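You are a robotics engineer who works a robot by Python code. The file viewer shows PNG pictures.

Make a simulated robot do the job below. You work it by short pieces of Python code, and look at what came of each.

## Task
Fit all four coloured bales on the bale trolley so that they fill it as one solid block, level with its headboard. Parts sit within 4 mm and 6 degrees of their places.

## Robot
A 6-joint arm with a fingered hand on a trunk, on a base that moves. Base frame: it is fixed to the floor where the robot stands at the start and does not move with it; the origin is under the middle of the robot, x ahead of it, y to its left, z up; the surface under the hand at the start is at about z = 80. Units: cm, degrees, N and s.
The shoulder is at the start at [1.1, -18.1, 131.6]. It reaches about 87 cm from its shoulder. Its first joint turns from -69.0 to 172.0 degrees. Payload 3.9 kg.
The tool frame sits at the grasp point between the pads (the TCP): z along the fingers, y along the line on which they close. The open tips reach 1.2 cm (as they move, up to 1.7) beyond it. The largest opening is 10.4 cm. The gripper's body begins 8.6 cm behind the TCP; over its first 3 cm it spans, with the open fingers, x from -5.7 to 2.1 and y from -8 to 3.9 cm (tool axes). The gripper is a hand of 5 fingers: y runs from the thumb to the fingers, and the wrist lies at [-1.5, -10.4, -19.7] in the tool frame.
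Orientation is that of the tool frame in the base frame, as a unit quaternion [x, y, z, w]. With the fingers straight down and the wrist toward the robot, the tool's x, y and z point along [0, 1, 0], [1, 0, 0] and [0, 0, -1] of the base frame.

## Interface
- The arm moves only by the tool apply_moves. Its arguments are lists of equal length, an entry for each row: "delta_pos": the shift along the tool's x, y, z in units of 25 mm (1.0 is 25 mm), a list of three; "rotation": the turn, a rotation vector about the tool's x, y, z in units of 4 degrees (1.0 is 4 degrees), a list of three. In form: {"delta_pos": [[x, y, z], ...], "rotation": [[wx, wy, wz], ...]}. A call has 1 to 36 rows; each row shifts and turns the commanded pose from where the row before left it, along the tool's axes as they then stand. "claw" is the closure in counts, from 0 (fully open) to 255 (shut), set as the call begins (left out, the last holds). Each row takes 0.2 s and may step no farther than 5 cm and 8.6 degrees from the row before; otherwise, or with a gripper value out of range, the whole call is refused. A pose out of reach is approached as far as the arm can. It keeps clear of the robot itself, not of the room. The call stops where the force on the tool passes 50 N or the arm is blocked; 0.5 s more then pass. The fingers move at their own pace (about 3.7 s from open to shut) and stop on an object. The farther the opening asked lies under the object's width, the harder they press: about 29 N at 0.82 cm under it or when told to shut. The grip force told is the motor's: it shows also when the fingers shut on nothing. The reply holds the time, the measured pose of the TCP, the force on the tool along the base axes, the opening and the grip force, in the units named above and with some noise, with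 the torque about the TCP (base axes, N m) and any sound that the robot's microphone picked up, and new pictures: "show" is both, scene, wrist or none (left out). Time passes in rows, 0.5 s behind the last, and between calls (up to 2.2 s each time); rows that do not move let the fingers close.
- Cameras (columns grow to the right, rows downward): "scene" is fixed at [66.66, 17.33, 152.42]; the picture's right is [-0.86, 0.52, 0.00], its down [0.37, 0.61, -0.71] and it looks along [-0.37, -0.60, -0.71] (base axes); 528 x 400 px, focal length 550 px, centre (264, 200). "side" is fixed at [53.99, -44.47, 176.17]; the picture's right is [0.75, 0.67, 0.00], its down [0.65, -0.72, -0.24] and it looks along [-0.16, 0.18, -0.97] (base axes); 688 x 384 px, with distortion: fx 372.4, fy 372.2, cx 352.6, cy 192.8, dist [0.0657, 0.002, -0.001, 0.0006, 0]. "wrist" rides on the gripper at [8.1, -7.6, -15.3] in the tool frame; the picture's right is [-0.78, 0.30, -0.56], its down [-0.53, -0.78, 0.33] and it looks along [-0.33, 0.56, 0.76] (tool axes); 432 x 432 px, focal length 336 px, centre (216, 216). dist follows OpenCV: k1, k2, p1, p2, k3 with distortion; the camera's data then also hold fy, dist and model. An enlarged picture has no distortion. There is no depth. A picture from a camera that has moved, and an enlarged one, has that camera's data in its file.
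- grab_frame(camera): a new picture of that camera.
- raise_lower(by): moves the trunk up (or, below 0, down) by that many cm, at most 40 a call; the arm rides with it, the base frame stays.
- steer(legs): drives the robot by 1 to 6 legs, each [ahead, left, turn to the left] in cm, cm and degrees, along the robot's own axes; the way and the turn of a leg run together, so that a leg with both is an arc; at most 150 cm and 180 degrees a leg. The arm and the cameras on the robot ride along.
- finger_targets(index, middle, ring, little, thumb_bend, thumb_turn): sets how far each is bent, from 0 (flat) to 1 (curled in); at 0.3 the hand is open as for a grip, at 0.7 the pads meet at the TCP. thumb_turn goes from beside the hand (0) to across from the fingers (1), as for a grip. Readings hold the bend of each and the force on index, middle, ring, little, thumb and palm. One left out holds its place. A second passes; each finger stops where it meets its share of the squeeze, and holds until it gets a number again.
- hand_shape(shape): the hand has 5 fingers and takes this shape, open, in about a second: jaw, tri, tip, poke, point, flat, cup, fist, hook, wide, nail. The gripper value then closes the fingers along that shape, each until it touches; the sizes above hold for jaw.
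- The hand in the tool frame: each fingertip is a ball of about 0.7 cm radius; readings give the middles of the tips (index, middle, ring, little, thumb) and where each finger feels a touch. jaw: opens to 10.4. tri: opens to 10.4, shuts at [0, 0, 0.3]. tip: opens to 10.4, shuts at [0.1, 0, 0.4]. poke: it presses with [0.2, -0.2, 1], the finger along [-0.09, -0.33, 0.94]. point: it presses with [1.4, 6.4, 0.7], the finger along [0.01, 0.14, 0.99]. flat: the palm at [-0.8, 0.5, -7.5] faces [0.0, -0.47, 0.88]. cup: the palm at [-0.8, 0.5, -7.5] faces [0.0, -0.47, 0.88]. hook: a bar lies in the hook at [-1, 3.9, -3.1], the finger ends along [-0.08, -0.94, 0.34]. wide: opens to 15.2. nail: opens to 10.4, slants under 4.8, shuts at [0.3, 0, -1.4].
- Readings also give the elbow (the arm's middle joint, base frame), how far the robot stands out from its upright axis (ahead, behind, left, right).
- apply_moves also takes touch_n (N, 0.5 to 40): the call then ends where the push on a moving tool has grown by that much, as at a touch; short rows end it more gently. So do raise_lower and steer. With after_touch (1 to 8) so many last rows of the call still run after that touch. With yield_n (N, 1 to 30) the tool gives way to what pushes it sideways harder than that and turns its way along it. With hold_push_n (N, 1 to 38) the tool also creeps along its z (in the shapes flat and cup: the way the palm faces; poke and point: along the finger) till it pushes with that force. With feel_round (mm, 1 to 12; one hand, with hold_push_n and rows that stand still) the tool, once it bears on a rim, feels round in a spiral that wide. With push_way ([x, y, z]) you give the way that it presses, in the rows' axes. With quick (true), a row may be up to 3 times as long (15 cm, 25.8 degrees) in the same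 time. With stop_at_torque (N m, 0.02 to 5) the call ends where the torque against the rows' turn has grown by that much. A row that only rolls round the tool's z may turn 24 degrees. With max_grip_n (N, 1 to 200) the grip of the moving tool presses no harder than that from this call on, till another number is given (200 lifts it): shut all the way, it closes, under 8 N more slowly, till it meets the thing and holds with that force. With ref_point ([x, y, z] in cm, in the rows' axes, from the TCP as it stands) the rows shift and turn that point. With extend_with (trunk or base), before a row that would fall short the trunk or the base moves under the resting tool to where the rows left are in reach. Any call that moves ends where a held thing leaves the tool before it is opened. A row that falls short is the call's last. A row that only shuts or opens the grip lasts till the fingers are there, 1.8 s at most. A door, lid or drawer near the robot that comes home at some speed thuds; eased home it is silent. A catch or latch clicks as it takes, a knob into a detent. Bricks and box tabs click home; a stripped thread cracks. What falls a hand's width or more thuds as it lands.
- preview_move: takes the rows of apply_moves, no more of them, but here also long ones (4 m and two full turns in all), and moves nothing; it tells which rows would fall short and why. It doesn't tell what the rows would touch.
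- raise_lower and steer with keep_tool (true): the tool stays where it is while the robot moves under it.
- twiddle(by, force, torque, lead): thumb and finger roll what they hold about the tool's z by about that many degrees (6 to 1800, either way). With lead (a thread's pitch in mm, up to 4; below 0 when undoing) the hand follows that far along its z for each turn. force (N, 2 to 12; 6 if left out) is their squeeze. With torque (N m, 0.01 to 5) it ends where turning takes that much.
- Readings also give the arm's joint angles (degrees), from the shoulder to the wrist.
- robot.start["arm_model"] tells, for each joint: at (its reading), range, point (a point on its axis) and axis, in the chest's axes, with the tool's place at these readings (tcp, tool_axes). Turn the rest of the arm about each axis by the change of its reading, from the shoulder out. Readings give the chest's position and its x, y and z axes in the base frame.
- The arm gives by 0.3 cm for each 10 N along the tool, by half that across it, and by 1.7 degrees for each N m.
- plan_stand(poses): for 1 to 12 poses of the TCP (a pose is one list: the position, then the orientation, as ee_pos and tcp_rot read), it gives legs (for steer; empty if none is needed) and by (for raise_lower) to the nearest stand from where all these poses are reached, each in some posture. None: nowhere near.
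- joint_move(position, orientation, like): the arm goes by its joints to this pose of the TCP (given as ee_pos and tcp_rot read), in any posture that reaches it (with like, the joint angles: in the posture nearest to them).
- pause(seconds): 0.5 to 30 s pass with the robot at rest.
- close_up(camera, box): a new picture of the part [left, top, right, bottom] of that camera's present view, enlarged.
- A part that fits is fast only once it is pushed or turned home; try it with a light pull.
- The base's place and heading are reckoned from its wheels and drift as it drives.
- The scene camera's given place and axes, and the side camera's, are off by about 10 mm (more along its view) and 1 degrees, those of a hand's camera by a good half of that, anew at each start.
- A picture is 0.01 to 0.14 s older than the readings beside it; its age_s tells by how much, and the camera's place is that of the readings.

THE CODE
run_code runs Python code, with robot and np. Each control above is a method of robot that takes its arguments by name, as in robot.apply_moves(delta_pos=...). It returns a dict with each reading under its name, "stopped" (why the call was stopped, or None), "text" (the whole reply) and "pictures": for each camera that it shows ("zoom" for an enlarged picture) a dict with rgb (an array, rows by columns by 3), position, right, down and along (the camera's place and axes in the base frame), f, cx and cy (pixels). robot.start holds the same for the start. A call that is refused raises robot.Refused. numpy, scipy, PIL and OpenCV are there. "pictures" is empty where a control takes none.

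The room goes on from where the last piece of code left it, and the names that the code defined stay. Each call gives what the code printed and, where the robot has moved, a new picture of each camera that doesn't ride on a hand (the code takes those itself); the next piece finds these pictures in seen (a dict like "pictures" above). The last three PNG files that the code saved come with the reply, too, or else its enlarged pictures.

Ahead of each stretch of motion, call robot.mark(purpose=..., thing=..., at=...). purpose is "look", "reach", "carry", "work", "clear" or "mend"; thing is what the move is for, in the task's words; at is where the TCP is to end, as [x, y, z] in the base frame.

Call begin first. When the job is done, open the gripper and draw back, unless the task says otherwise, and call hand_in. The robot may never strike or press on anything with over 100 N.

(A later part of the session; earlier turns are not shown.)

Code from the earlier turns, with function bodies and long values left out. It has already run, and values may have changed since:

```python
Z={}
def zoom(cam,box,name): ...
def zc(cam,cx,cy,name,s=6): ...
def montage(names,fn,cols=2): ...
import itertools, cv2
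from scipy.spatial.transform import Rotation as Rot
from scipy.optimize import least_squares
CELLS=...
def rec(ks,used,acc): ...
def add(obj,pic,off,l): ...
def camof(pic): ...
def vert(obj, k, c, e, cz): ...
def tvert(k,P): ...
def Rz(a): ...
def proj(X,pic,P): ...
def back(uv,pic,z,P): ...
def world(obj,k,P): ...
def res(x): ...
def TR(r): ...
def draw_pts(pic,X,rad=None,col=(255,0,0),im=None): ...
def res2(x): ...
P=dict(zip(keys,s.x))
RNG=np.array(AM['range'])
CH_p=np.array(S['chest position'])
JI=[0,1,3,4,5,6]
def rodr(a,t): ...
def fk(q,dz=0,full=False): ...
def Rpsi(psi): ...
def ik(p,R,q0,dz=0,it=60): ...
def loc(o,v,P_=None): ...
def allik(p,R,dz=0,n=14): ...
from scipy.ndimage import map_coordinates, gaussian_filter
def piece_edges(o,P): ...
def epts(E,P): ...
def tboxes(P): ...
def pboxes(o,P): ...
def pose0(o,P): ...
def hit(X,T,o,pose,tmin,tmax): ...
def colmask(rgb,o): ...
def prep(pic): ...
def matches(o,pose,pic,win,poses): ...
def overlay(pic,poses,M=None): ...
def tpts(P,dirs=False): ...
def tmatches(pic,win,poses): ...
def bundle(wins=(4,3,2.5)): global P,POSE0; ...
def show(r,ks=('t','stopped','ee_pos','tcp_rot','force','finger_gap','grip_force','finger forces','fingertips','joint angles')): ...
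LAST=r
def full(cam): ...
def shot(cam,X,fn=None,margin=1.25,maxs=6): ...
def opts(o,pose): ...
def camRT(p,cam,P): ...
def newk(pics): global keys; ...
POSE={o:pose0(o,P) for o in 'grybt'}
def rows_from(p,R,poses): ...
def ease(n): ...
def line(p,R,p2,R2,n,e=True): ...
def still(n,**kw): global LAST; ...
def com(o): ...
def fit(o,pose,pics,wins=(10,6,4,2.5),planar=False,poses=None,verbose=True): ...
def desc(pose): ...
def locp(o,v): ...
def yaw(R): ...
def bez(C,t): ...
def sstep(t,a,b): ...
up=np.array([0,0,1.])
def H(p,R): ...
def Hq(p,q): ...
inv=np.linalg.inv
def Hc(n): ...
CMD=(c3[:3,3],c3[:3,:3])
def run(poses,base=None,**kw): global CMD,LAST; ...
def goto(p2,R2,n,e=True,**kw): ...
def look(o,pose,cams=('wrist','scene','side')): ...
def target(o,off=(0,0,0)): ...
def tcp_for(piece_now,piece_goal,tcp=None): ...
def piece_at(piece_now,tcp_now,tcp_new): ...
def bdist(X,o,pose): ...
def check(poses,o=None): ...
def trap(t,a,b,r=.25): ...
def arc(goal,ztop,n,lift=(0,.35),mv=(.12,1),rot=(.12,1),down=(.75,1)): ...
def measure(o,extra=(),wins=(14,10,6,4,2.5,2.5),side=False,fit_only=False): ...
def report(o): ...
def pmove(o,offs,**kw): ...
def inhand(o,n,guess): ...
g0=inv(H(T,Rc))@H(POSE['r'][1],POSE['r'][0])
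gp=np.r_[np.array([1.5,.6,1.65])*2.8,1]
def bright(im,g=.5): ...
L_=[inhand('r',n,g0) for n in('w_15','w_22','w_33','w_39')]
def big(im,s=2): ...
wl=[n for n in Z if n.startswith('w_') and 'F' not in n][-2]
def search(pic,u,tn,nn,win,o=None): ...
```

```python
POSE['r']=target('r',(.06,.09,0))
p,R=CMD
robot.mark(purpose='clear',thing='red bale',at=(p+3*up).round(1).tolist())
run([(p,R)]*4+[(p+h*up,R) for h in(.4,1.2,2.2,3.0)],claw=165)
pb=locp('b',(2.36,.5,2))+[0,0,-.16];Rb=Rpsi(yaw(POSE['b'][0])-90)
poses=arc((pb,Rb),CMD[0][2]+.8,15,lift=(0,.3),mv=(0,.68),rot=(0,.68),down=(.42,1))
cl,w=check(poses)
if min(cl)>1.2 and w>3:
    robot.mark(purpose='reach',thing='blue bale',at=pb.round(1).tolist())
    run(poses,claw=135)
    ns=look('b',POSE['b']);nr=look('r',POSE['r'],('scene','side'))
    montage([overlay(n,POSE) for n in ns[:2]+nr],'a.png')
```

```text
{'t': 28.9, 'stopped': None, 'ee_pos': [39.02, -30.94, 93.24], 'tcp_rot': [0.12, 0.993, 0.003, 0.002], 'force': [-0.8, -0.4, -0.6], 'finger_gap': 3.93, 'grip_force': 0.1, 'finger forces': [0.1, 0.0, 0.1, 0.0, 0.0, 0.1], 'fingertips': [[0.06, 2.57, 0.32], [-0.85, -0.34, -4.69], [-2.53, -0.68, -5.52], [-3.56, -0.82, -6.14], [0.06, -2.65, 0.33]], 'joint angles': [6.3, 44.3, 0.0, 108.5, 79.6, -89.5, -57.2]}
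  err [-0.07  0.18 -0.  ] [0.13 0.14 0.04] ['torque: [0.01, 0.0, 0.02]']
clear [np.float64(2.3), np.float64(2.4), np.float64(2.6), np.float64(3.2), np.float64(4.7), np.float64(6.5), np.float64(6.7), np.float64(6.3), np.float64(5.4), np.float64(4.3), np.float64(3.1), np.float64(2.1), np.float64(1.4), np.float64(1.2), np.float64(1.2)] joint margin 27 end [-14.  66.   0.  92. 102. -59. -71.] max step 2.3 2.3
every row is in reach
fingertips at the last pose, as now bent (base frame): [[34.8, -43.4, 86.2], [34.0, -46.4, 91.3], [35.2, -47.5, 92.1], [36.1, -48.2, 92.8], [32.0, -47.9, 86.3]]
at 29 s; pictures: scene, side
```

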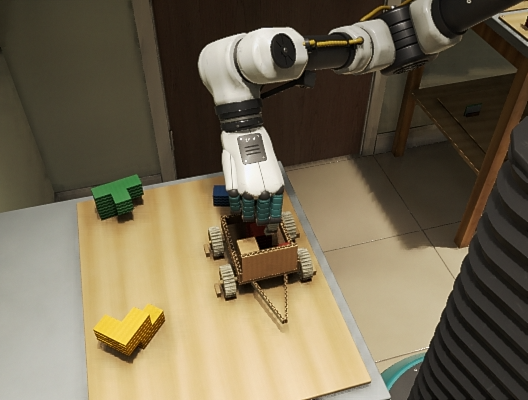

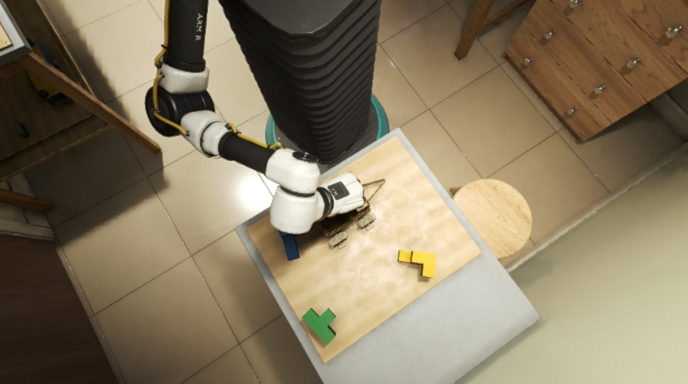

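```python
robot.mark(purpose='reach',thing='blue bale',at=pb.round(1).tolist())
run(poses,claw=135)
ns=look('b',POSE['b']);nr=look('r',POSE['r'],('scene','side'))
montage([overlay(n,POSE) for n in ns[:2]+nr],'a.png')
```

```text
{'t': 32.2, 'stopped': None, 'ee_pos': [33.58, -45.69, 86.64], 'tcp_rot': [0.272, 0.962, 0.0, -0.001], 'force': [0.0, -0.5, 0.4], 'finger_gap': 4.9, 'grip_force': 0.1, 'finger forces': [0.1, 0.0, 0.0, 0.0, 0.1, 0.0], 'fingertips': [[-0.03, 3.2, 0.42], [-0.85, -0.34, -4.69], [-2.53, -0.68, -5.52], [-3.56, -0.82, -6.14], [-0.02, -3.28, 0.37]], 'joint angles': [-15.0, 67.4, 0.0, 93.4, 101.8, -58.3, -69.3]}
  err [ 0.07 -0.07  0.06] [ 0.03  0.11 -0.07] ['torque: [-0.01, -0.01, -0.03]']
at 32 s; pictures: scene, side, a.png
```

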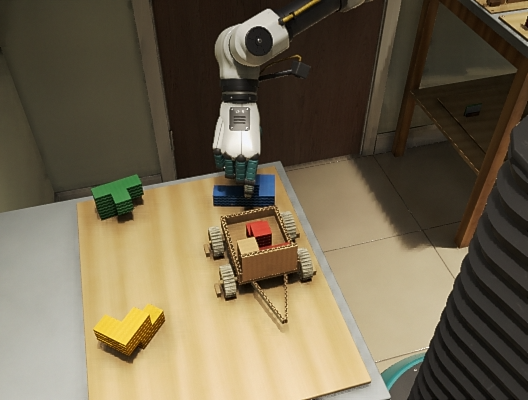

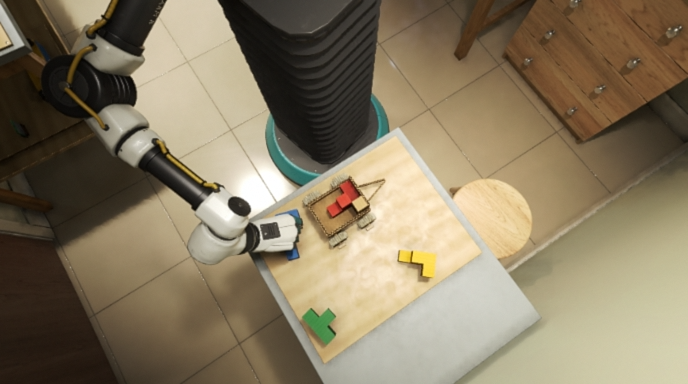

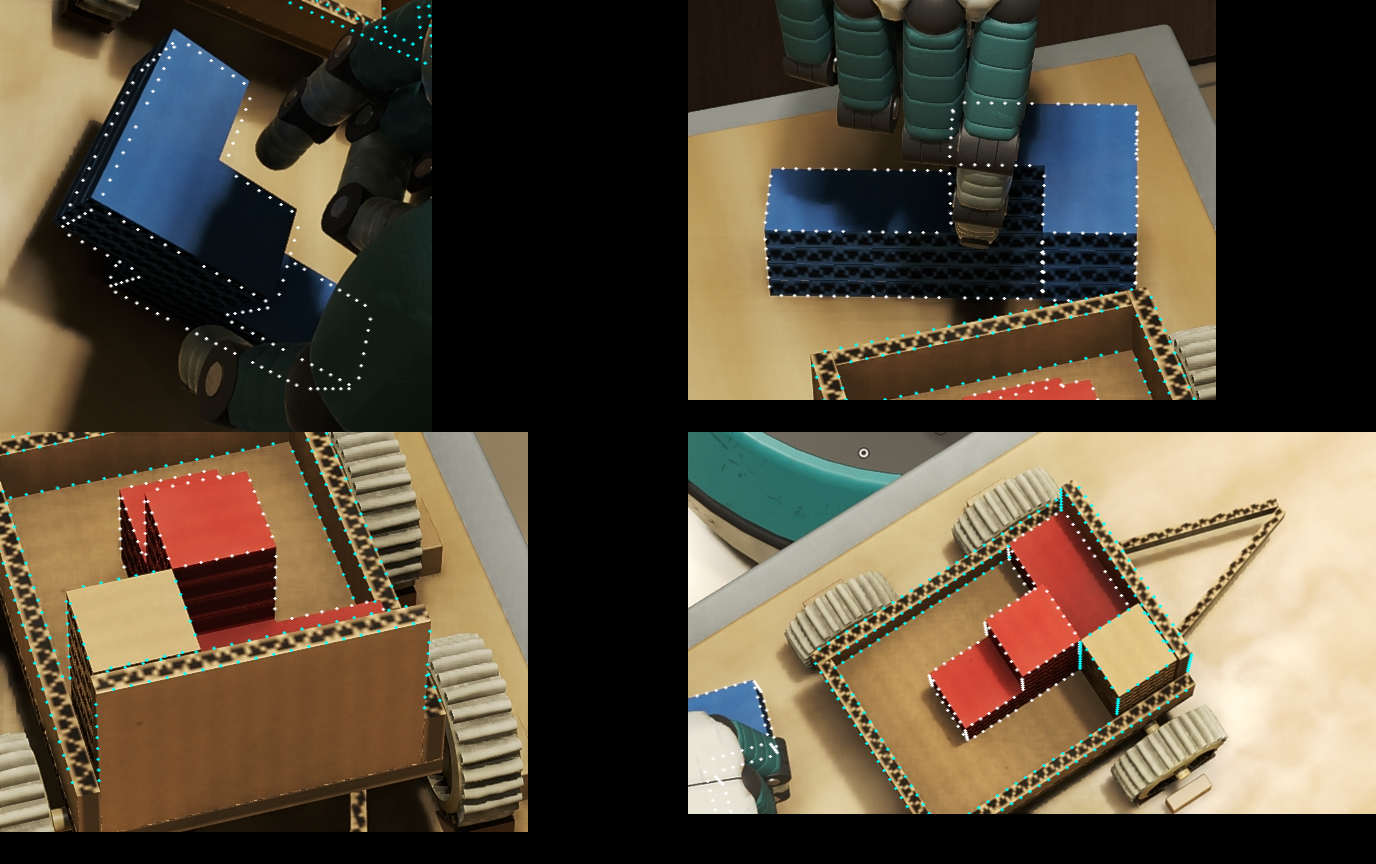

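```python
def tfit(pics,wins=(5,3,2.5),six=False):
    pose=POSE['t']
    def ap(ps,x):
        if not six:x=np.array([x[0],x[1],0,0,0,x[2]])
        return Rot.from_rotvec(np.radians(x[3:])).as_matrix()@ps[0],ps[1]+x[:3]
    for win in wins:
        MM=[(n,tmatches(n,win,{**POSE,'t':pose})) for n in pics]
        f=lambda x:np.concatenate([((proj(opts('t',ap(pose,x))[i],n,P)-u)*nn).sum(1) for n,(i,u,nn) in MM])
        s=least_squares(f,np.zeros(6 if six else 3),loss='cauchy',f_scale=.7);pose=ap(pose,s.x)
    print('trolley',len(s.fun),np.median(np.abs(s.fun)).round(2),desc(pose),'was',desc(POSE['t']));return pose
POSE['t']=tfit(nr)
POSE['r']=fit('r',POSE['r'],nr,wins=(5,3,2.5));report('r')
pw=fit('b',POSE['b'],[ns[0]],wins=(12,8,5,3,2.5));print(desc(pw),desc(POSE['b']))
p,R=CMD
for ps in(pw,POSE['b']): print(R.T@(ps[0]@(np.array([2.36,.5,2])*P['c'])+ps[1]-p))
print((inv(H(*CMD))@Hc(ns[0]))[:3,3])
Rc,T=camRT(Z[ns[0]],'wrist',P);tp=np.array(LAST['fingertips'])[[0,4]]@R.T+p
montage([draw_pts(ns[0],tp,.7,im=bright(overlay(ns[0],{**POSE,'b':pw}))),draw_pts(ns[1],tp,.7)],'a.png')
```

```text
trolley 397 0.23 (array([ 39.16, -32.55,  81.13]), array([-14.69,   0.  ,   0.  ])) was (array([ 39.16, -32.58,  81.13]), array([-14.67,   0.  ,   0.  ]))
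r [('sc_64', 61, 0.11), ('sd_66', 83, 0.13)] sd [0.008 0.007 0.011 0.128 0.123 0.12 ]
r offset (trolley axes) [0.059 0.091 0.024] rot [-0.02  0.15  0.09]
b [('w_58', 71, 0.17)] sd [0.021 0.018 0.036 0.258 0.277 0.168]
(array([ 39.7 , -47.66,  81.25]), array([ 1.4842e+02, -1.0000e-02, -2.1000e-01])) (array([ 39.88, -47.88,  81.13]), array([148.49,   0.  ,   0.  ]))
[ 0.26824333  0.0765422  -0.27316269]
[ 8.12665504e-21 -2.90679065e-19 -1.60000000e-01]
[  8.12408368  -7.62103856 -15.29978207]
at 32 s; pictures: a.png
```

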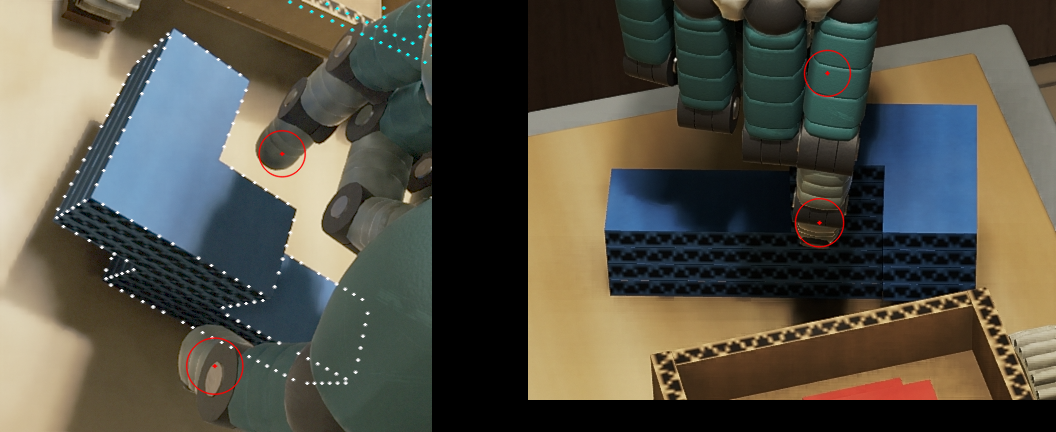

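```python
for i,dv in enumerate([.17,.11,.03,-.05,-.08,.1]):P['wrist'+str(i)]+=dv
run([CMD]*7,claw=255,max_grip_n=10)
measure('b',wins=(12,8,6,4,2.5,2.5))
goal=tcp_for(POSE['b'],target('b',(-.4,-.35,6.5)))
poses=arc(goal,goal[0][2]+.7,22,lift=(0,.42),mv=(.2,.95),rot=(.25,1))
cl,w=check(poses,'b')
q=np.array(LAST['joint angles'])
for ps in poses[::2]:
    q,ok=ik(*ps,q);print(q.round(),ok)
```

```text
{'t': 35.0, 'stopped': None, 'ee_pos': [33.59, -45.72, 86.66], 'tcp_rot': [0.272, 0.962, 0.0, -0.002], 'force': [0.7, 0.7, -0.3], 'finger_gap': 2.47, 'grip_force': 10.0, 'finger forces': [8.5, 0.1, 0.0, 0.0, 8.5, 0.1], 'fingertips': [[0.08, 1.78, 0.42], [-0.78, -0.31, -5.79], [-2.5, -0.62, -6.5], [-3.72, -0.6, -7.08], [-0.02, -1.88, 0.32]], 'joint angles': [-15.0, 67.5, 0.0, 93.5, 101.8, -58.3, -69.3]}
  err [ 0.08 -0.1   0.08] [ 0.06  0.22 -0.07] ['mean force: [0.02, -0.05, 0.01]', 'torque: [-0.03, -0.01, 0.02]', 'touch: [[0.02, 1.33, 0.43], -, -, -, [0.07, -1.37, 0.35]]']
[('b', 'w_69', 67, 0.25), ('b', 'sc_70', 100, 0.12), ('t', 'w_69', 16, 0.3), ('t', 'w_71', 176, 0.34)] cam [-0.05  0.17  0.03  0.13  0.08  0.03] sd [0.008 0.011 0.011 0.123 0.127 0.098]
b offset (trolley axes) [  0.294 -14.631  -4.166] rot [ 0.25  0.23 74.26]
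clear [np.float64(1.9), np.float64(2.0), np.float64(2.5), np.float64(3.1), np.float64(4.2), np.float64(5.6), np.float64(6.4), np.float64(6.5), np.float64(6.3), np.float64(5.8), np.float64(5.5), np.float64(5.1), np.float64(4.6), np.float64(3.8), np.float64(2.8), np.float64(2.1), np.float64(1.8), np.float64(1.6), np.float64(1.4), np.float64(1.3), np.float64(1.1), np.float64(1.1)] joint margin -1 end [-10.  25.   0. 136.   8. -90.  30.] max step 1.8 6.0
would fall short: row 6, 7, 8, 9, 10, 11, 12, 13, 14, 15, 16, 17, 18, 19, 20 (row 6: the arm can't take that pose from this posture; short by 1.7 cm and 0.0 degrees; another posture of the arm reaches the last pose; with extend_with the robot looks for a place from which the rows are in reach)
finge
[-15.  68.   0.  93. 103. -59. -70.] True
[-19.  75.   0.  95. 110. -54. -70.] True
[-32.  95.   0.  97. 135. -42. -81.] True
[-27.  96.   0. 102. 127. -40. -68.] False
[-22.  91.   0. 104. 120. -44. -56.] False
[-14.  72.   0. 120.  81. -52. -17.] False
[-17.  69.   0. 129.  74. -52.  -4.] False
[-23.  69.   0. 136.  62. -52.  16.] False
[-29.  71.   0. 136.  27. -56.  52.] False
[-14.  37.   0. 137.  17. -84.  34.] True
[-10.  26.   0. 136.   9. -90.  31.] True
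at 35 s; pictures: scene, side, a.png
```

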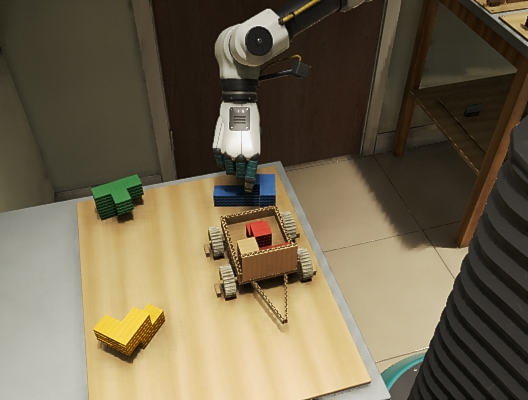

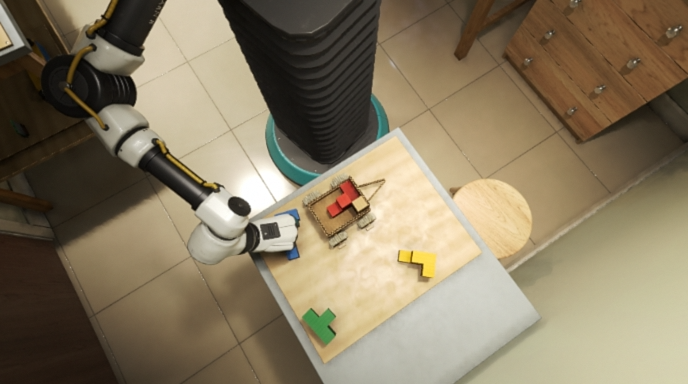

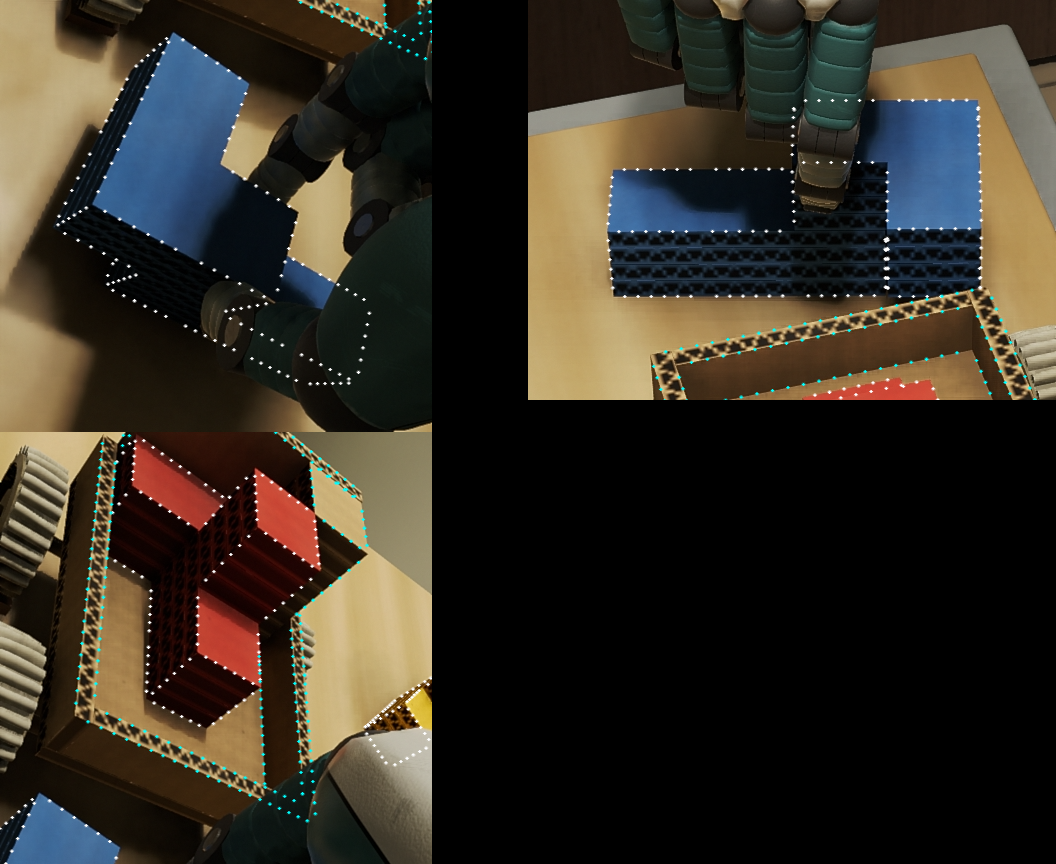

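```python
def evalpath(poses,o,dz=None):
    q=np.array(LAST['joint angles']);mx=0;cl=9;dz=LAST['chest position'][2]-CH_p[2] if dz is None else dz;qs=[]
    for ps in poses:
        q2,ok=ik(*ps,q,dz,20)
        if not ok:return None
        mx=max(mx,np.abs(q2-q).max());q=q2;qs.append(q)
        X=opts(o,piece_at(POSE[o],CMD,ps));cl=min(cl,min(bdist(X,k,POSE[k]) for k in POSE if k!=o))
    return round(mx,1),round(cl,2),np.array(qs)[:,1].max().round(),np.array(qs)[:,3].max().round()
goal=tcp_for(POSE['b'],target('b',(-.3,-1.0,3.7)))
def bpath(bx,rot,mv,n=24):
    ps=arc(goal,goal[0][2]+.15,n,lift=(0,.4),mv=mv,rot=rot)
    return [(p+np.array([bx,0,0])*np.sin(np.pi*sstep((i+1)/n,0.03,.95)),R) for i,(p,R) in enumerate(ps)]
for bx in(0,2,4):
    for rot in((.15,.7),(.25,.85),(.3,1)):
        for mv in((.2,1),(.35,1)):
            print(bx,rot,mv,evalpath(bpath(bx,rot,mv),'b'),evalpath(bpath(bx,rot,mv),'b',3.8))
```

```text
0 (0.15, 0.7) (0.2, 1) None None
0 (0.15, 0.7) (0.35, 1) None None
0 (0.25, 0.85) (0.2, 1) None None
0 (0.25, 0.85) (0.35, 1) None None
0 (0.3, 1) (0.2, 1) None None
0 (0.3, 1) (0.35, 1) None None
2 (0.15, 0.7) (0.2, 1) None None
2 (0.15, 0.7) (0.35, 1) None None
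2 (0.25, 0.85) (0.2, 1) None None
2 (0.25, 0.85) (0.35, 1) None None
2 (0.3, 1) (0.2, 1) None (np.float64(15.7), np.float64(0.44), np.float64(78.0), np.float64(127.0))
2 (0.3, 1) (0.35, 1) None None
4 (0.15, 0.7) (0.2, 1) None (np.float64(20.0), np.float64(0.0), np.float64(82.0), np.float64(127.0))
4 (0.15, 0.7) (0.35, 1) None None
4 (0.25, 0.85) (0.2, 1) None (np.float64(14.4), np.float64(0.0), np.float64(70.0), np.float64(127.0))
4 (0.25, 0.85) (0.35, 1) None (np.float64(18.2), np.float64(0.18), np.float64(76.0), np.float64(127.0))
4 (0.3, 1) (0.2, 1) None (np.float64(12.1), np.float64(0.17), np.float64(66.0), np.float64(127.0))
4 (0.3, 1) (0.35, 1) None (np.float64(14.9), np.float64(0.35), np.float64(72.0), np.float64(127.0))
at 35 s; pictures: none, as the robot has not moved
```

```python
for z in(90,92,94.6,97.5):
    print('z',z)
    for psi,seed in((75,[8,43,0,102,79,-93,-65]),(58,[-1,48,0,110,75,-76,-45]),(40,[-9,49,0,117,62,-64,-22]),(20,[-12,44,0,122,42,-64,2]),(0,[-11,32,0,124,22,-72,18]),(-15,[-8,19,0,123,2,-81,29])):
        row=[]
        for y in(-46,-42,-38,-34,-31):
            q=np.array(seed,float);xm=None
            for x in np.arange(48,29,-1.):
                q,ok=ik(np.array([x,y,z]),Rpsi(psi),q,0,25)
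                if not ok:break
                xm=x
            row.append(xm)
        print('  psi',psi,[int(v) if v else None for v in row])
```

```text
z 90
  psi 75 [30, 30, 30, 30, 30]
  psi 58 [31, 32, 32, 31, 30]
  psi 40 [34, 35, 35, 33, 31]
  psi 20 [38, 37, 35, 33, 30]
  psi 0 [38, 36, 34, 30, 30]
  psi -15 [37, 35, 31, 30, 30]
z 92
  psi 75 [30, 31, 30, 30, 30]
  psi 58 [33, 34, 33, 33, 32]
  psi 40 [36, 37, 36, 35, 33]
  psi 20 [39, 39, 37, 35, 32]
  psi 0 [39, 38, 36, 33, 30]
  psi -15 [38, 37, 34, 30, 30]
z 94.6
  psi 75 [32, 32, 32, 32, 31]
  psi 58 [35, 35, 35, 35, 34]
  psi 40 [38, 39, 38, 37, 35]
  psi 20 [41, 40, 39, 37, 35]
  psi 0 [41, 40, 38, 35, 32]
  psi -15 [40, 39, 36, 32, 30]
z 97.5
  psi 75 [33, 34, 34, 33, 32]
  psi 58 [37, 37, 37, 36, 35]
  psi 40 [40, 40, 40, 39, 37]
  psi 20 [42, 42, 41, 39, 37]
  psi 0 [43, 42, 40, 37, 34]
  psi -15 [42, 40, 38, 34, 32]
at 35 s; pictures: none, as the robot has not moved
```

```python
goal=tcp_for(POSE['b'],target('b',(-.4,-.4,6.4)))
def bpath(x1,x2,rot,n=26):
    ps=arc(goal,goal[0][2]+.4,n,lift=(0,.5),rot=rot);p=CMD[0]
    C=[p[:2],(x1,-46),(x2,-32),goal[0][:2]]
    return [(np.r_[bez(C,trap((i+1)/n,.06,1)),p_[2]],R) for i,(p_,R) in enumerate(ps)]
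for x1 in(39,41,43):
    for x2 in(42,44,46):
        for rot in((.3,.95),(.45,1)):
            print(x1,x2,rot,evalpath(bpath(x1,x2,rot),'b'))
```

```text
39 42 (0.3, 0.95) None
39 42 (0.45, 1) (np.float64(14.5), np.float64(0.95), np.float64(77.0), np.float64(136.0))
39 44 (0.3, 0.95) (np.float64(21.8), np.float64(0.93), np.float64(109.0), np.float64(135.0))
39 44 (0.45, 1) (np.float64(12.4), np.float64(0.93), np.float64(76.0), np.float64(136.0))
39 46 (0.3, 0.95) (np.float64(11.8), np.float64(0.92), np.float64(77.0), np.float64(136.0))
39 46 (0.45, 1) (np.float64(11.4), np.float64(0.91), np.float64(76.0), np.float64(136.0))
41 42 (0.3, 0.95) (np.float64(16.8), np.float64(0.96), np.float64(86.0), np.float64(136.0))
41 42 (0.45, 1) (np.float64(13.5), np.float64(0.95), np.float64(74.0), np.float64(136.0))
41 44 (0.3, 0.95) (np.float64(12.0), np.float64(0.93), np.float64(76.0), np.float64(136.0))
41 44 (0.45, 1) (np.float64(12.0), np.float64(0.93), np.float64(73.0), np.float64(136.0))
41 46 (0.3, 0.95) (np.float64(10.7), np.float64(0.92), np.float64(73.0), np.float64(136.0))
41 46 (0.45, 1) (np.float64(11.2), np.float64(0.91), np.float64(73.0), np.float64(136.0))
43 42 (0.3, 0.95) (np.float64(12.2), np.float64(0.96), np.float64(75.0), np.float64(136.0))
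43 42 (0.45, 1) (np.float64(12.8), np.float64(0.95), np.float64(72.0), np.float64(136.0))
43 44 (0.3, 0.95) (np.float64(10.9), np.float64(0.93), np.float64(72.0), np.float64(136.0))
43 44 (0.45, 1) (np.float64(11.7), np.float64(0.93), np.float64(72.0), np.float64(136.0))
43 46 (0.3, 0.95) (np.float64(10.1), np.float64(0.92), np.float64(72.0), np.float64(136.0))
43 46 (0.45, 1) (np.float64(11.0), np.float64(0.91), np.float64(72.0), np.float64(136.0))
at 35 s; pictures: none, as the robot has not moved
```

```python
def check(poses,o=None):
    q=np.array(LAST['joint angles']);out=[];worst=1e9;mx=0
    for ps in poses:
        q2,ok=ik(*ps,q,LAST['chest position'][2]-CH_p[2]);mx=max(mx,np.abs(q2-q).max());q=q2;mg=np.minimum(q-RNG[:,0],RNG[:,1]-q)[JI].min();worst=min(worst,mg if ok else -1)
        X=opts(o,piece_at(POSE[o],CMD,ps)) if o else np.array(LAST['fingertips'])@ps[1].T+ps[0]
        out.append(round(float(min(bdist(X,k,POSE[k]) for k in POSE if k!=o)),1))
    dp,dr=rows_from(*CMD,poses)
    print('clear',out,'joint margin',round(worst),'joint step',round(mx),'end',q.round(),'max step',round(np.linalg.norm(dp,axis=1).max()*2.5,1),round(np.linalg.norm(dr,axis=1).max()*4,1))
    pv=robot.preview_move(delta_pos=dp,rotation=dr);print(pv['text'].split('\n')[0]);return out,(worst if pv['text'].startswith('every') else -1)
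poses=bpath(41,46,(.33,.97));cl,w=check(poses,'b')
if w>3:
    robot.mark(purpose='carry',thing='blue bale',at=tcp_for(POSE['b'],target('b',(0,0,1.2)))[0].round(1).tolist())
    c0=CMD;run(poses);POSE['b']=piece_at(POSE['b'],c0,CMD)
    measure('b',extra=('r',),wins=(16,12,8,6,4,2.5,2.5))
```

```text
clear [1.9, 1.9, 1.9, 2.2, 2.4, 2.7, 3.3, 4.3, 4.1, 4.1, 4.4, 4.6, 4.2, 4.0, 3.1, 2.2, 1.5, 1.2, 1.2, 1.2, 1.2, 1.1, 1.0, 0.9, 1.0, 1.0] joint margin 8 joint step 10 end [-10.  25.   0. 136.   8. -90.  31.] max step 1.7 6.0
every row is in reach
{'t': 41.1, 'stopped': None, 'ee_pos': [36.25, -31.11, 97.04], 'tcp_rot': [0.797, 0.604, -0.003, 0.001], 'force': [0.0, -0.7, -0.7], 'finger_gap': 2.48, 'grip_force': 10.3, 'finger forces': [9.0, 0.1, 0.0, 0.0, 8.9, 0.1], 'fingertips': [[0.08, 1.78, 0.42], [-0.8, -0.29, -5.89], [-2.47, -0.4, -6.67], [-3.7, -0.58, -7.0], [0.11, -1.92, 0.27]], 'joint angles': [-9.5, 24.0, 0.0, 135.9, 7.2, -90.6, 29.5]}
  err [-0.02  0.11 -0.11] [0.01 0.16 0.08] ['torque: [0.01, 0.02, 0.0]', 'touch: [[0.16, 1.33, 0.43], -, -, -, [0.16, -1.29, 0.23]]']
[('b', 'w_74', 84, 0.24), ('b', 'sc_75', 85, 0.2), ('t', 'w_74', 121, 0.26), ('t', 'w_76', 142, 0.26), ('r', 'w_77', 16, 0.46)] cam [-0.06 -0.04  0.04  0.05  0.02 -0.02] sd [0.009 0.014 0.018 0.139 0.125 0.085]
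b offset (trolley axes) [-0.395 -0.342  6.328] rot [ 0.34  0.37 -0.83]
at 41 s; pictures: scene, side, a.png
```

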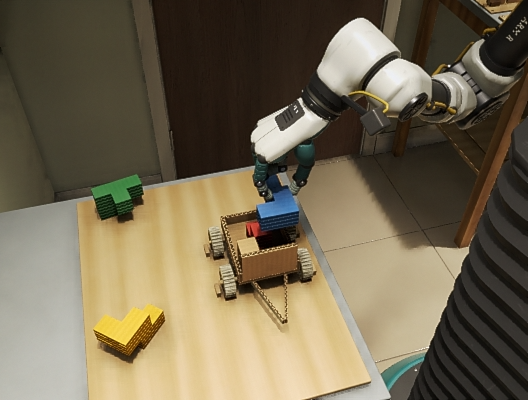

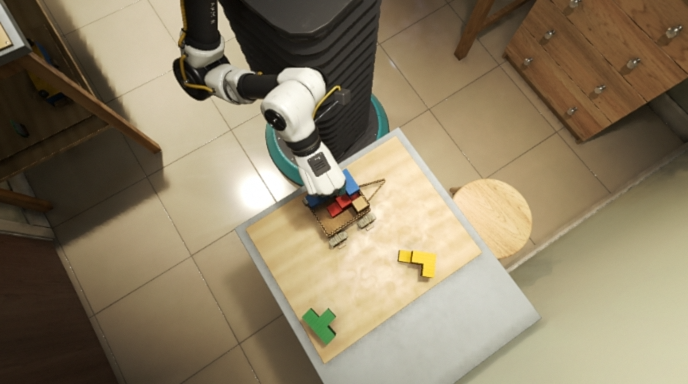

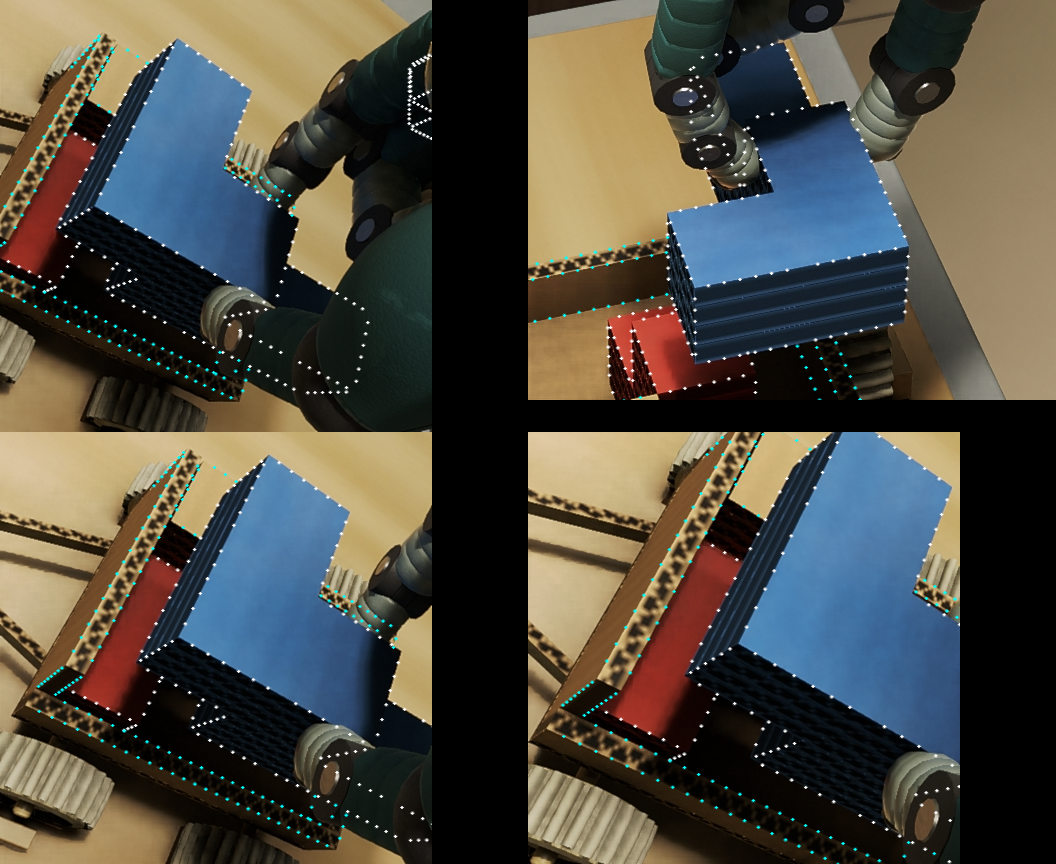

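```python
pmove('b',[(-.38,-.3,6.1),(-.34,-.2,5.5),(-.26,-.08,4.8),(-.17,.02,4.1),(-.1,.05,3.55),(-.1,.05,3.2),(-.1,.05,3.08)],touch_n=4)
measure('b',extra=('r',),wins=(10,6,4,2.5,2.5))
def gaps(o,pts):
    Rg,tg=target(o);R,t=POSE[o];Rt=POSE['t'][0]
    for v in pts:
        v=np.array(v)*P['c'];print((v/P['c']).round(1),(Rt.T@(R@v+t-Rg@v-tg)).round(3))
BP=[(4,1,1),(4,-1,1),(3,0,1),(3,-1,1),(0,0,0),(3,0,0)];gaps('b',BP)
```

```text
{'t': 43.1, 'stopped': None, 'ee_pos': [36.57, -30.91, 93.76], 'tcp_rot': [0.795, 0.607, 0.0, 0.006], 'force': [-0.3, -1.0, -0.1], 'finger_gap': 2.48, 'grip_force': 10.1, 'finger forces': [8.9, 0.1, 0.0, 0.0, 8.9, 0.0], 'fingertips': [[0.08, 1.78, 0.42], [-0.8, -0.29, -5.89], [-2.47, -0.4, -6.67], [-3.7, -0.58, -7.0], [0.11, -1.92, 0.27]], 'joint angles': [-11.0, 19.0, 0.0, 131.4, 3.4, -84.5, 25.4]}
  err [-0.08 -0.01 -0.14] [ 0.19 -0.19 -0.34] ['torque: [-0.02, 0.01, 0.01]', 'touch: [[0.14, 1.26, 0.43], -, -, -, [0.11, -1.35, 0.22]]']
[('b', 'w_80', 81, 0.27), ('b', 'sc_81', 82, 0.22), ('t', 'w_80', 149, 0.26), ('t', 'w_82', 157, 0.24), ('r', 'w_83', 12, 0.66)] cam [-0.01  0.06 -0.14 -0.03  0.03 -0.  ] sd [0.007 0.01  0.015 0.138 0.14  0.086]
b offset (trolley axes) [-0.057  0.196  3.122] rot [ 0.33 -0.15 -0.39]
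[4. 1. 1.] [-0.025  0.209  3.144]
[ 4. -1.  1.] [-0.025  0.171  3.158]
[3. 0. 1.] [-0.044  0.19   3.135]
[ 3. -1.  1.] [-0.044  0.171  3.142]
[0. 0. 0.] [-0.093  0.206  3.087]
[3. 0. 0.] [-0.037  0.206  3.135]
at 43 s; pictures: scene, side, a.png
```

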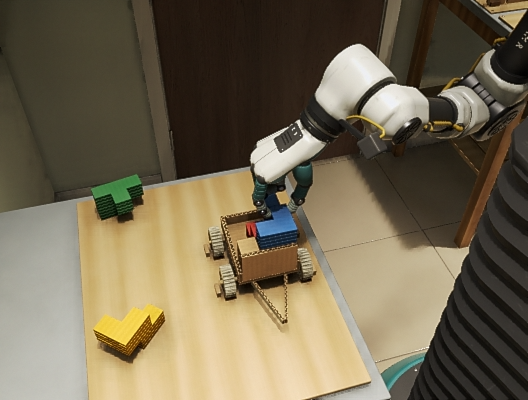

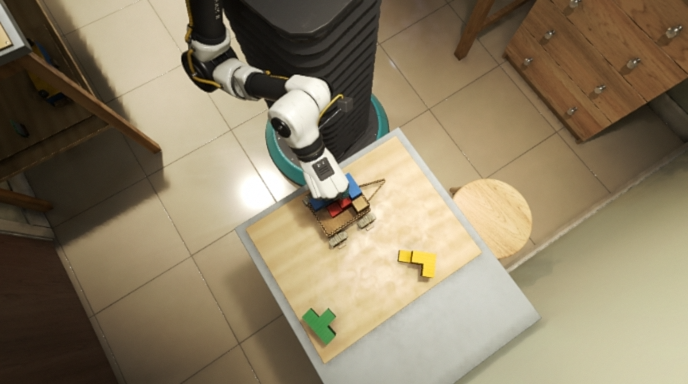

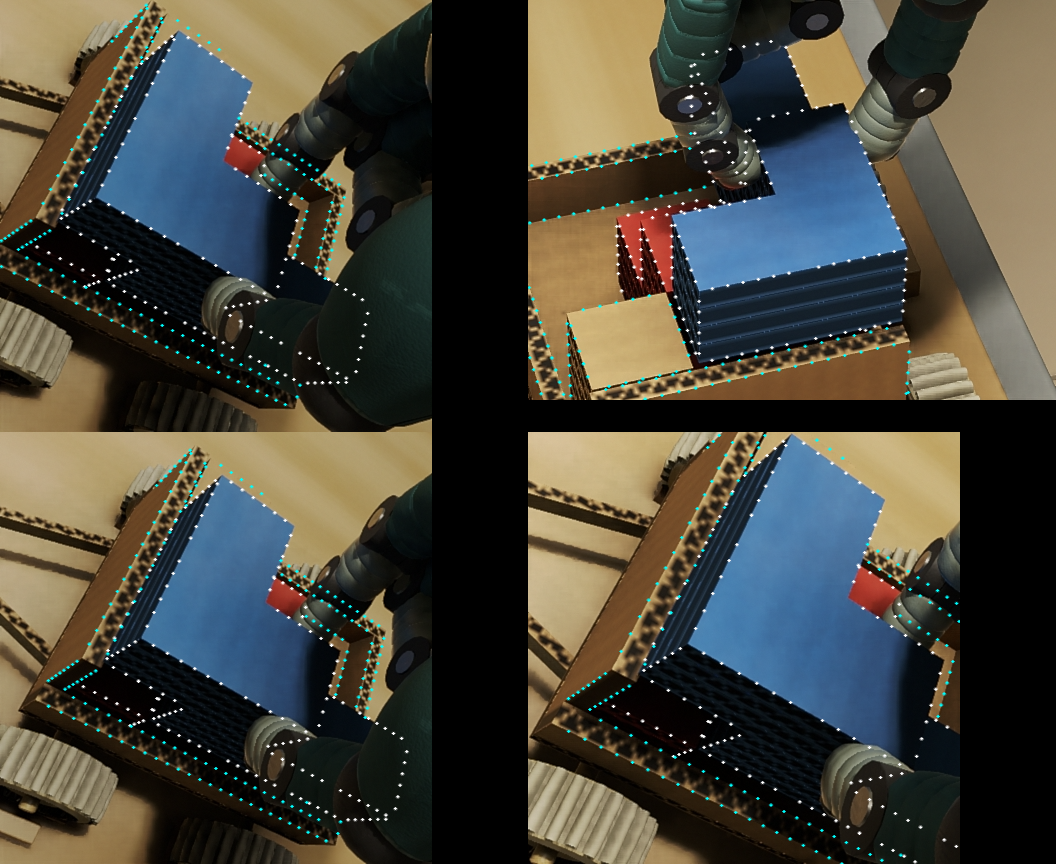

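```python
pmove('b',[(-.05,.08,3.05),(-.05,.05,2.97)],touch_n=4)
measure('b',extra=('r',),wins=(8,6,4,2.5,2.5));gaps('b',BP)
```

```text
{'t': 43.8, 'stopped': None, 'ee_pos': [36.57, -30.93, 93.7], 'tcp_rot': [0.791, 0.612, -0.004, 0.007], 'force': [0.3, -0.6, 0.3], 'finger_gap': 2.48, 'grip_force': 9.7, 'finger forces': [8.9, 0.1, 0.0, 0.1, 8.9, 0.0], 'fingertips': [[0.08, 1.78, 0.42], [-0.8, -0.29, -5.89], [-2.47, -0.4, -6.67], [-3.7, -0.58, -7.0], [0.11, -1.92, 0.27]], 'joint angles': [-11.0, 19.3, 0.0, 131.1, 3.6, -84.3, 25.0]}
  err [-0.06  0.1  -0.05] [ 0.1  -0.12  0.  ] ['torque: [0.0, 0.0, -0.01]', 'touch: [[0.04, 1.32, 0.45], -, -, -, [0.15, -1.41, 0.29]]']
[('b', 'w_86', 81, 0.34), ('b', 'sc_87', 82, 0.22), ('t', 'w_86', 150, 0.26), ('t', 'w_88', 154, 0.26), ('r', 'w_89', 14, 0.64)] cam [-0.11 -0.02  0.03  0.04  0.16  0.  ] sd [0.007 0.012 0.015 0.145 0.138 0.084]
b offset (trolley axes) [-0.025  0.033  2.992] rot [-0.13 -0.01  0.17]
[4. 1. 1.] [-0.039  0.027  2.982]
[ 4. -1.  1.] [-0.039  0.044  2.983]
[3. 0. 1.] [-0.031  0.036  2.988]
[ 3. -1.  1.] [-0.031  0.044  2.989]
[0. 0. 0.] [-0.005  0.03   3.007]
[3. 0. 0.] [-0.03   0.03   2.988]
at 44 s; pictures: scene, side, a.png
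```

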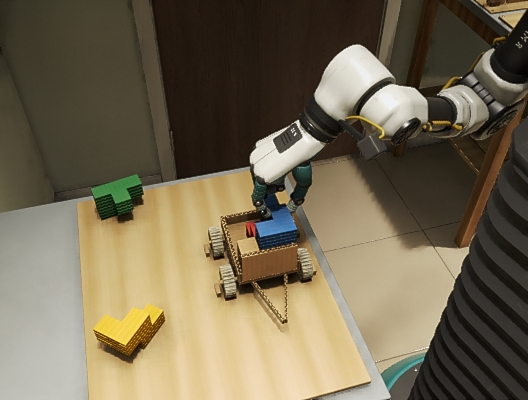

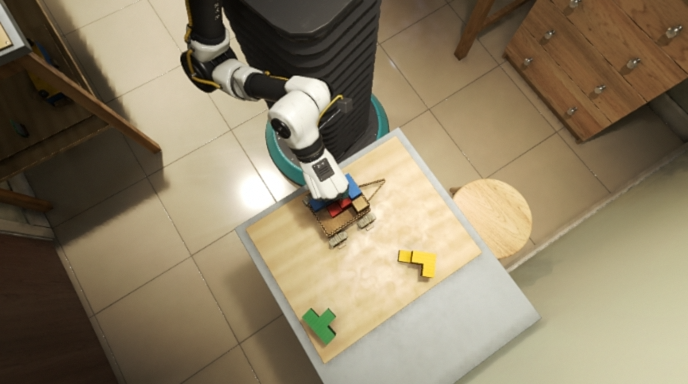

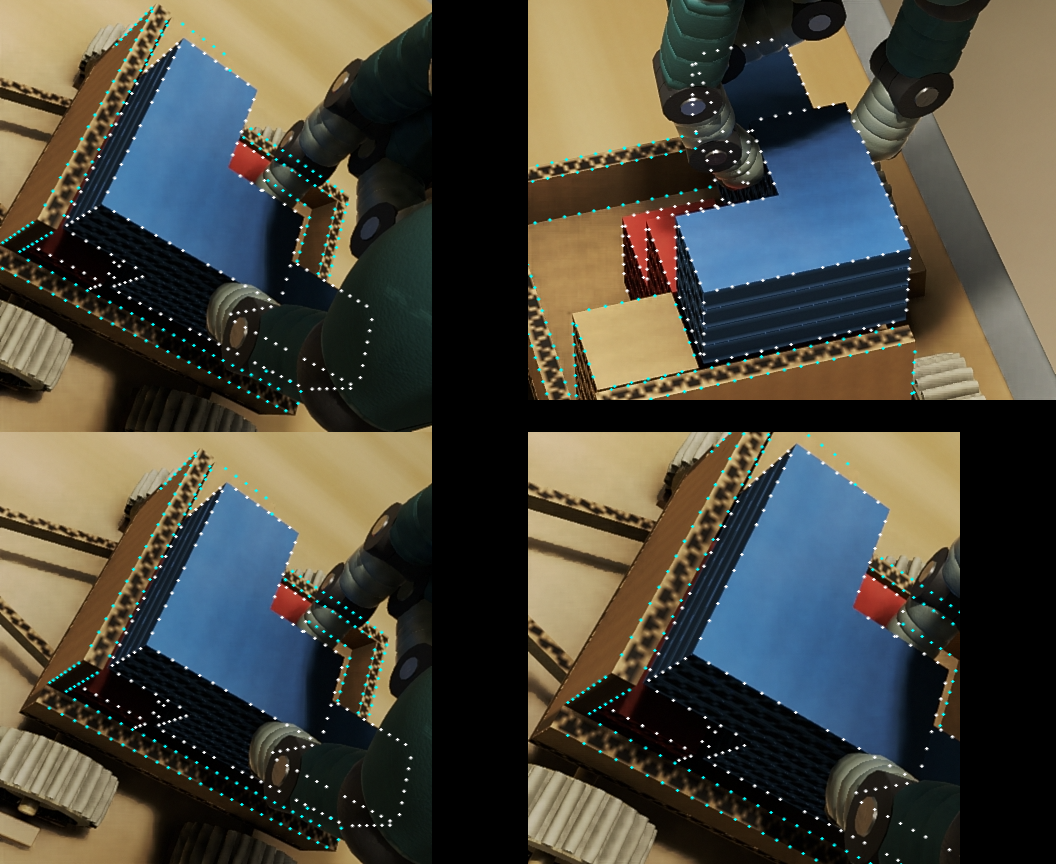

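```python
def pshift(o,ds,**kw):
    c0=CMD;pn=POSE[o];Rt=POSE['t'][0]
    run([(c0[0]+Rt@np.array(d,float),c0[1]) for d in ds],**kw);POSE[o]=piece_at(pn,c0,CMD)
pshift('b',[(.01,.005,-.12),(.02,.005,-.28),(.03,0,-.5),(.04,-.01,-.75)],touch_n=3)
measure('b',extra=('r',),wins=(12,8,6,4,2.5,2.5));gaps('b',BP)
```

```text
{'t': 44.9, 'stopped': None, 'ee_pos': [36.59, -31.11, 92.9], 'tcp_rot': [0.792, 0.611, -0.003, 0.007], 'force': [0.1, -0.4, 0.3], 'finger_gap': 2.48, 'grip_force': 9.9, 'finger forces': [9.0, 0.0, 0.0, 0.1, 8.8, 0.1], 'fingertips': [[0.08, 1.78, 0.42], [-0.8, -0.29, -5.89], [-2.47, -0.4, -6.67], [-3.7, -0.58, -7.0], [0.11, -1.92, 0.27]], 'joint angles': [-11.4, 18.9, 0.0, 129.9, 3.3, -82.8, 24.7]}
  err [-0.07 -0.06 -0.1 ] [ 0.17 -0.21 -0.16] ['torque: [0.0, -0.03, -0.04]', 'touch: [[0.05, 1.24, 0.37], -, -, -, [0.15, -1.36, 0.28]]']
[('b', 'w_92', 70, 0.24), ('b', 'sc_93', 62, 0.18), ('t', 'w_92', 150, 0.29), ('t', 'w_94', 157, 0.28), ('r', 'w_95', 12, 0.84)] cam [-0.05  0.04  0.08  0.01  0.2  -0.02] sd [0.007 0.012 0.015 0.154 0.147 0.091]
b offset (trolley axes) [0.074 0.003 2.213] rot [-0.1   0.04  0.15]
[4. 1. 1.] [ 6.100e-02 -2.000e-03  2.206e+00]
[ 4. -1.  1.] [0.061 0.013 2.202]
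[3. 0. 1.] [0.069 0.006 2.209]
[ 3. -1.  1.] [0.069 0.013 2.207]
[0. 0. 0.] [8.900e-02 1.000e-03 2.224e+00]
[3. 0. 0.] [6.700e-02 1.000e-03 2.209e+00]
at 45 s; pictures: scene, side, a.png
```

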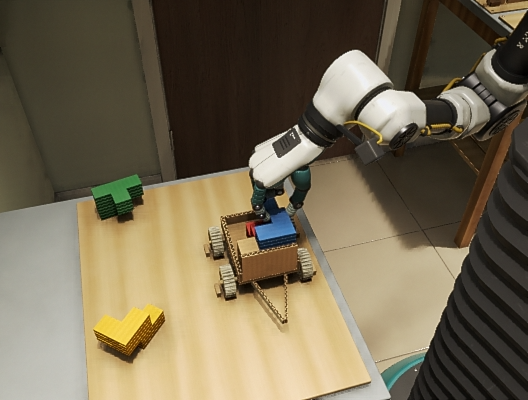

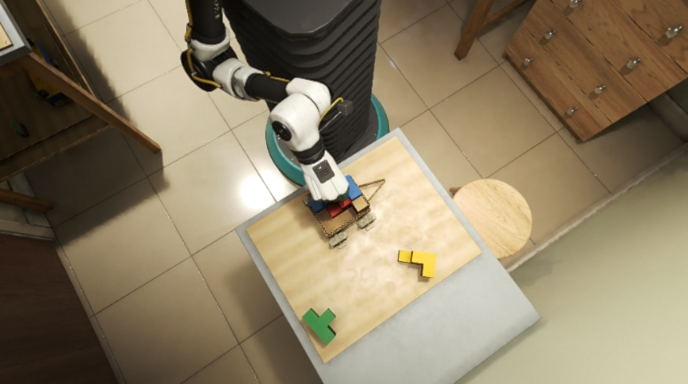

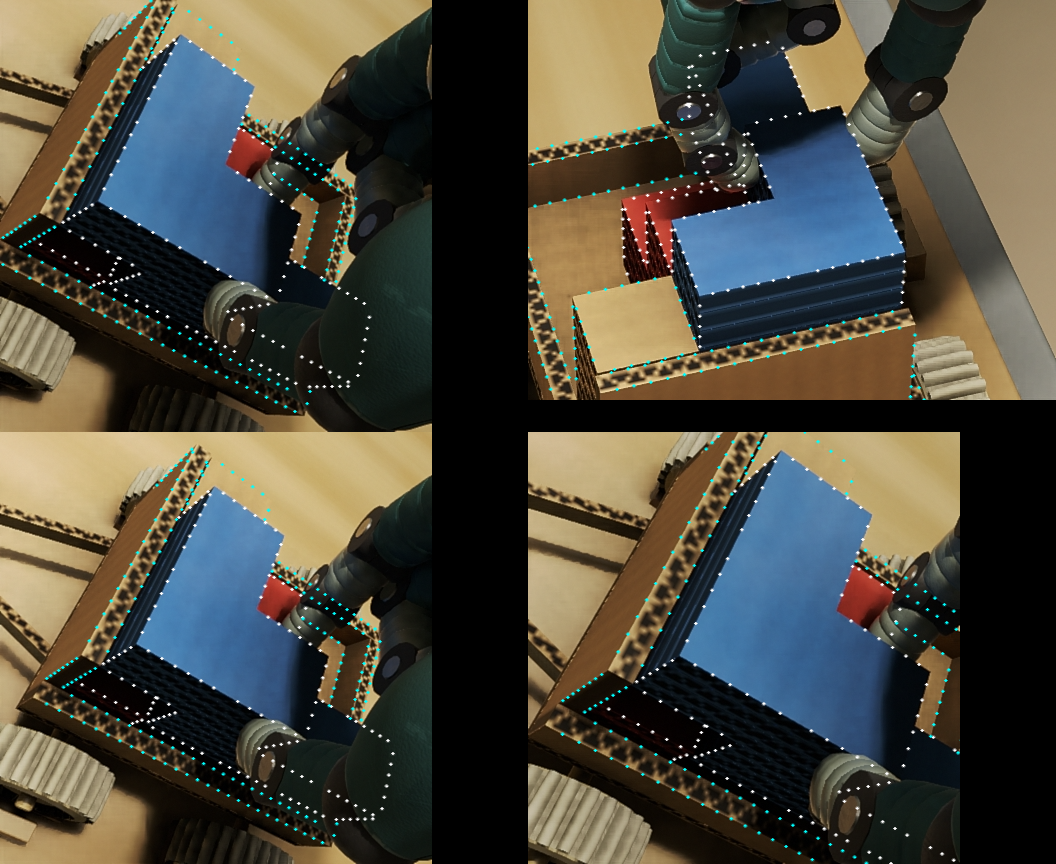

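```python
pshift('b',[(-.03,.02,-.2),(-.05,.03,-.4),(-.06,.035,-.6),(-.07,.04,-.8),(-.08,.04,-.98)],touch_n=3)
measure('b',extra=('r',),wins=(12,8,6,4,2.5,2.5));gaps('b',BP)
```

```text
{'t': 46.7, 'stopped': "stopped in row 5: the force on the tool changed by as much as was asked; the commanded pose now lies on the row's line, as far along as the tool got", 'ee_pos': [36.74, -31.02, 92.14], 'tcp_rot': [0.792, 0.611, -0.004, 0.007], 'force': [-0.2, 0.6, 1.2], 'finger_gap': 2.42, 'grip_force': 10.6, 'finger forces': [9.4, 0.0, 0.0, 0.1, 9.1, 0.1], 'fingertips': [[0.0, 1.88, 0.37], [-0.8, -0.29, -5.89], [-2.47, -0.4, -6.67], [-3.7, -0.58, -7.0], [0.23, -1.86, 0.3]], 'joint angles': [-11.9, 18.3, 0.0, 129.0, 2.7, -81.2, 24.3]}
  err [ 0.15 -0.03  0.12] [ 0.1  -0.12 -0.16] ['torque: [0.0, -0.04, -0.02]', 'touch: [[-0.02, 1.4, 0.36], -, -, -, [0.13, -1.4, 0.26]]', "stopped in row 5: the force on the tool changed by as much as was asked; the commanded pose now lies on the row's line, as far along as the tool got"]
[('b', 'w_98', 57, 0.39), ('b', 'sc_99', 55, 0.14), ('t', 'w_98', 147, 0.27), ('t', 'w_100', 159, 0.27), ('r', 'w_101', 15, 0.93)] cam [ 0.04  0.06 -0.02 -0.01 -0.07 -0.23] sd [0.009 0.015 0.017 0.225 0.189 0.097]
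b offset (trolley axes) [ 3.100e-02 -1.000e-03  1.485e+00] rot [-2.09 -0.16 -1.28]
[4. 1. 1.] [0.136 0.036 1.309]
[ 4. -1.  1.] [ 0.134 -0.088  1.327]
[3. 0. 1.] [ 0.072 -0.023  1.42 ]
[ 3. -1.  1.] [ 0.072 -0.086  1.429]
[0. 0. 0.] [-0.108 -0.118  1.728]
[3. 0. 0.] [ 0.079 -0.125  1.422]
at 47 s; pictures: scene, side, a.png
```

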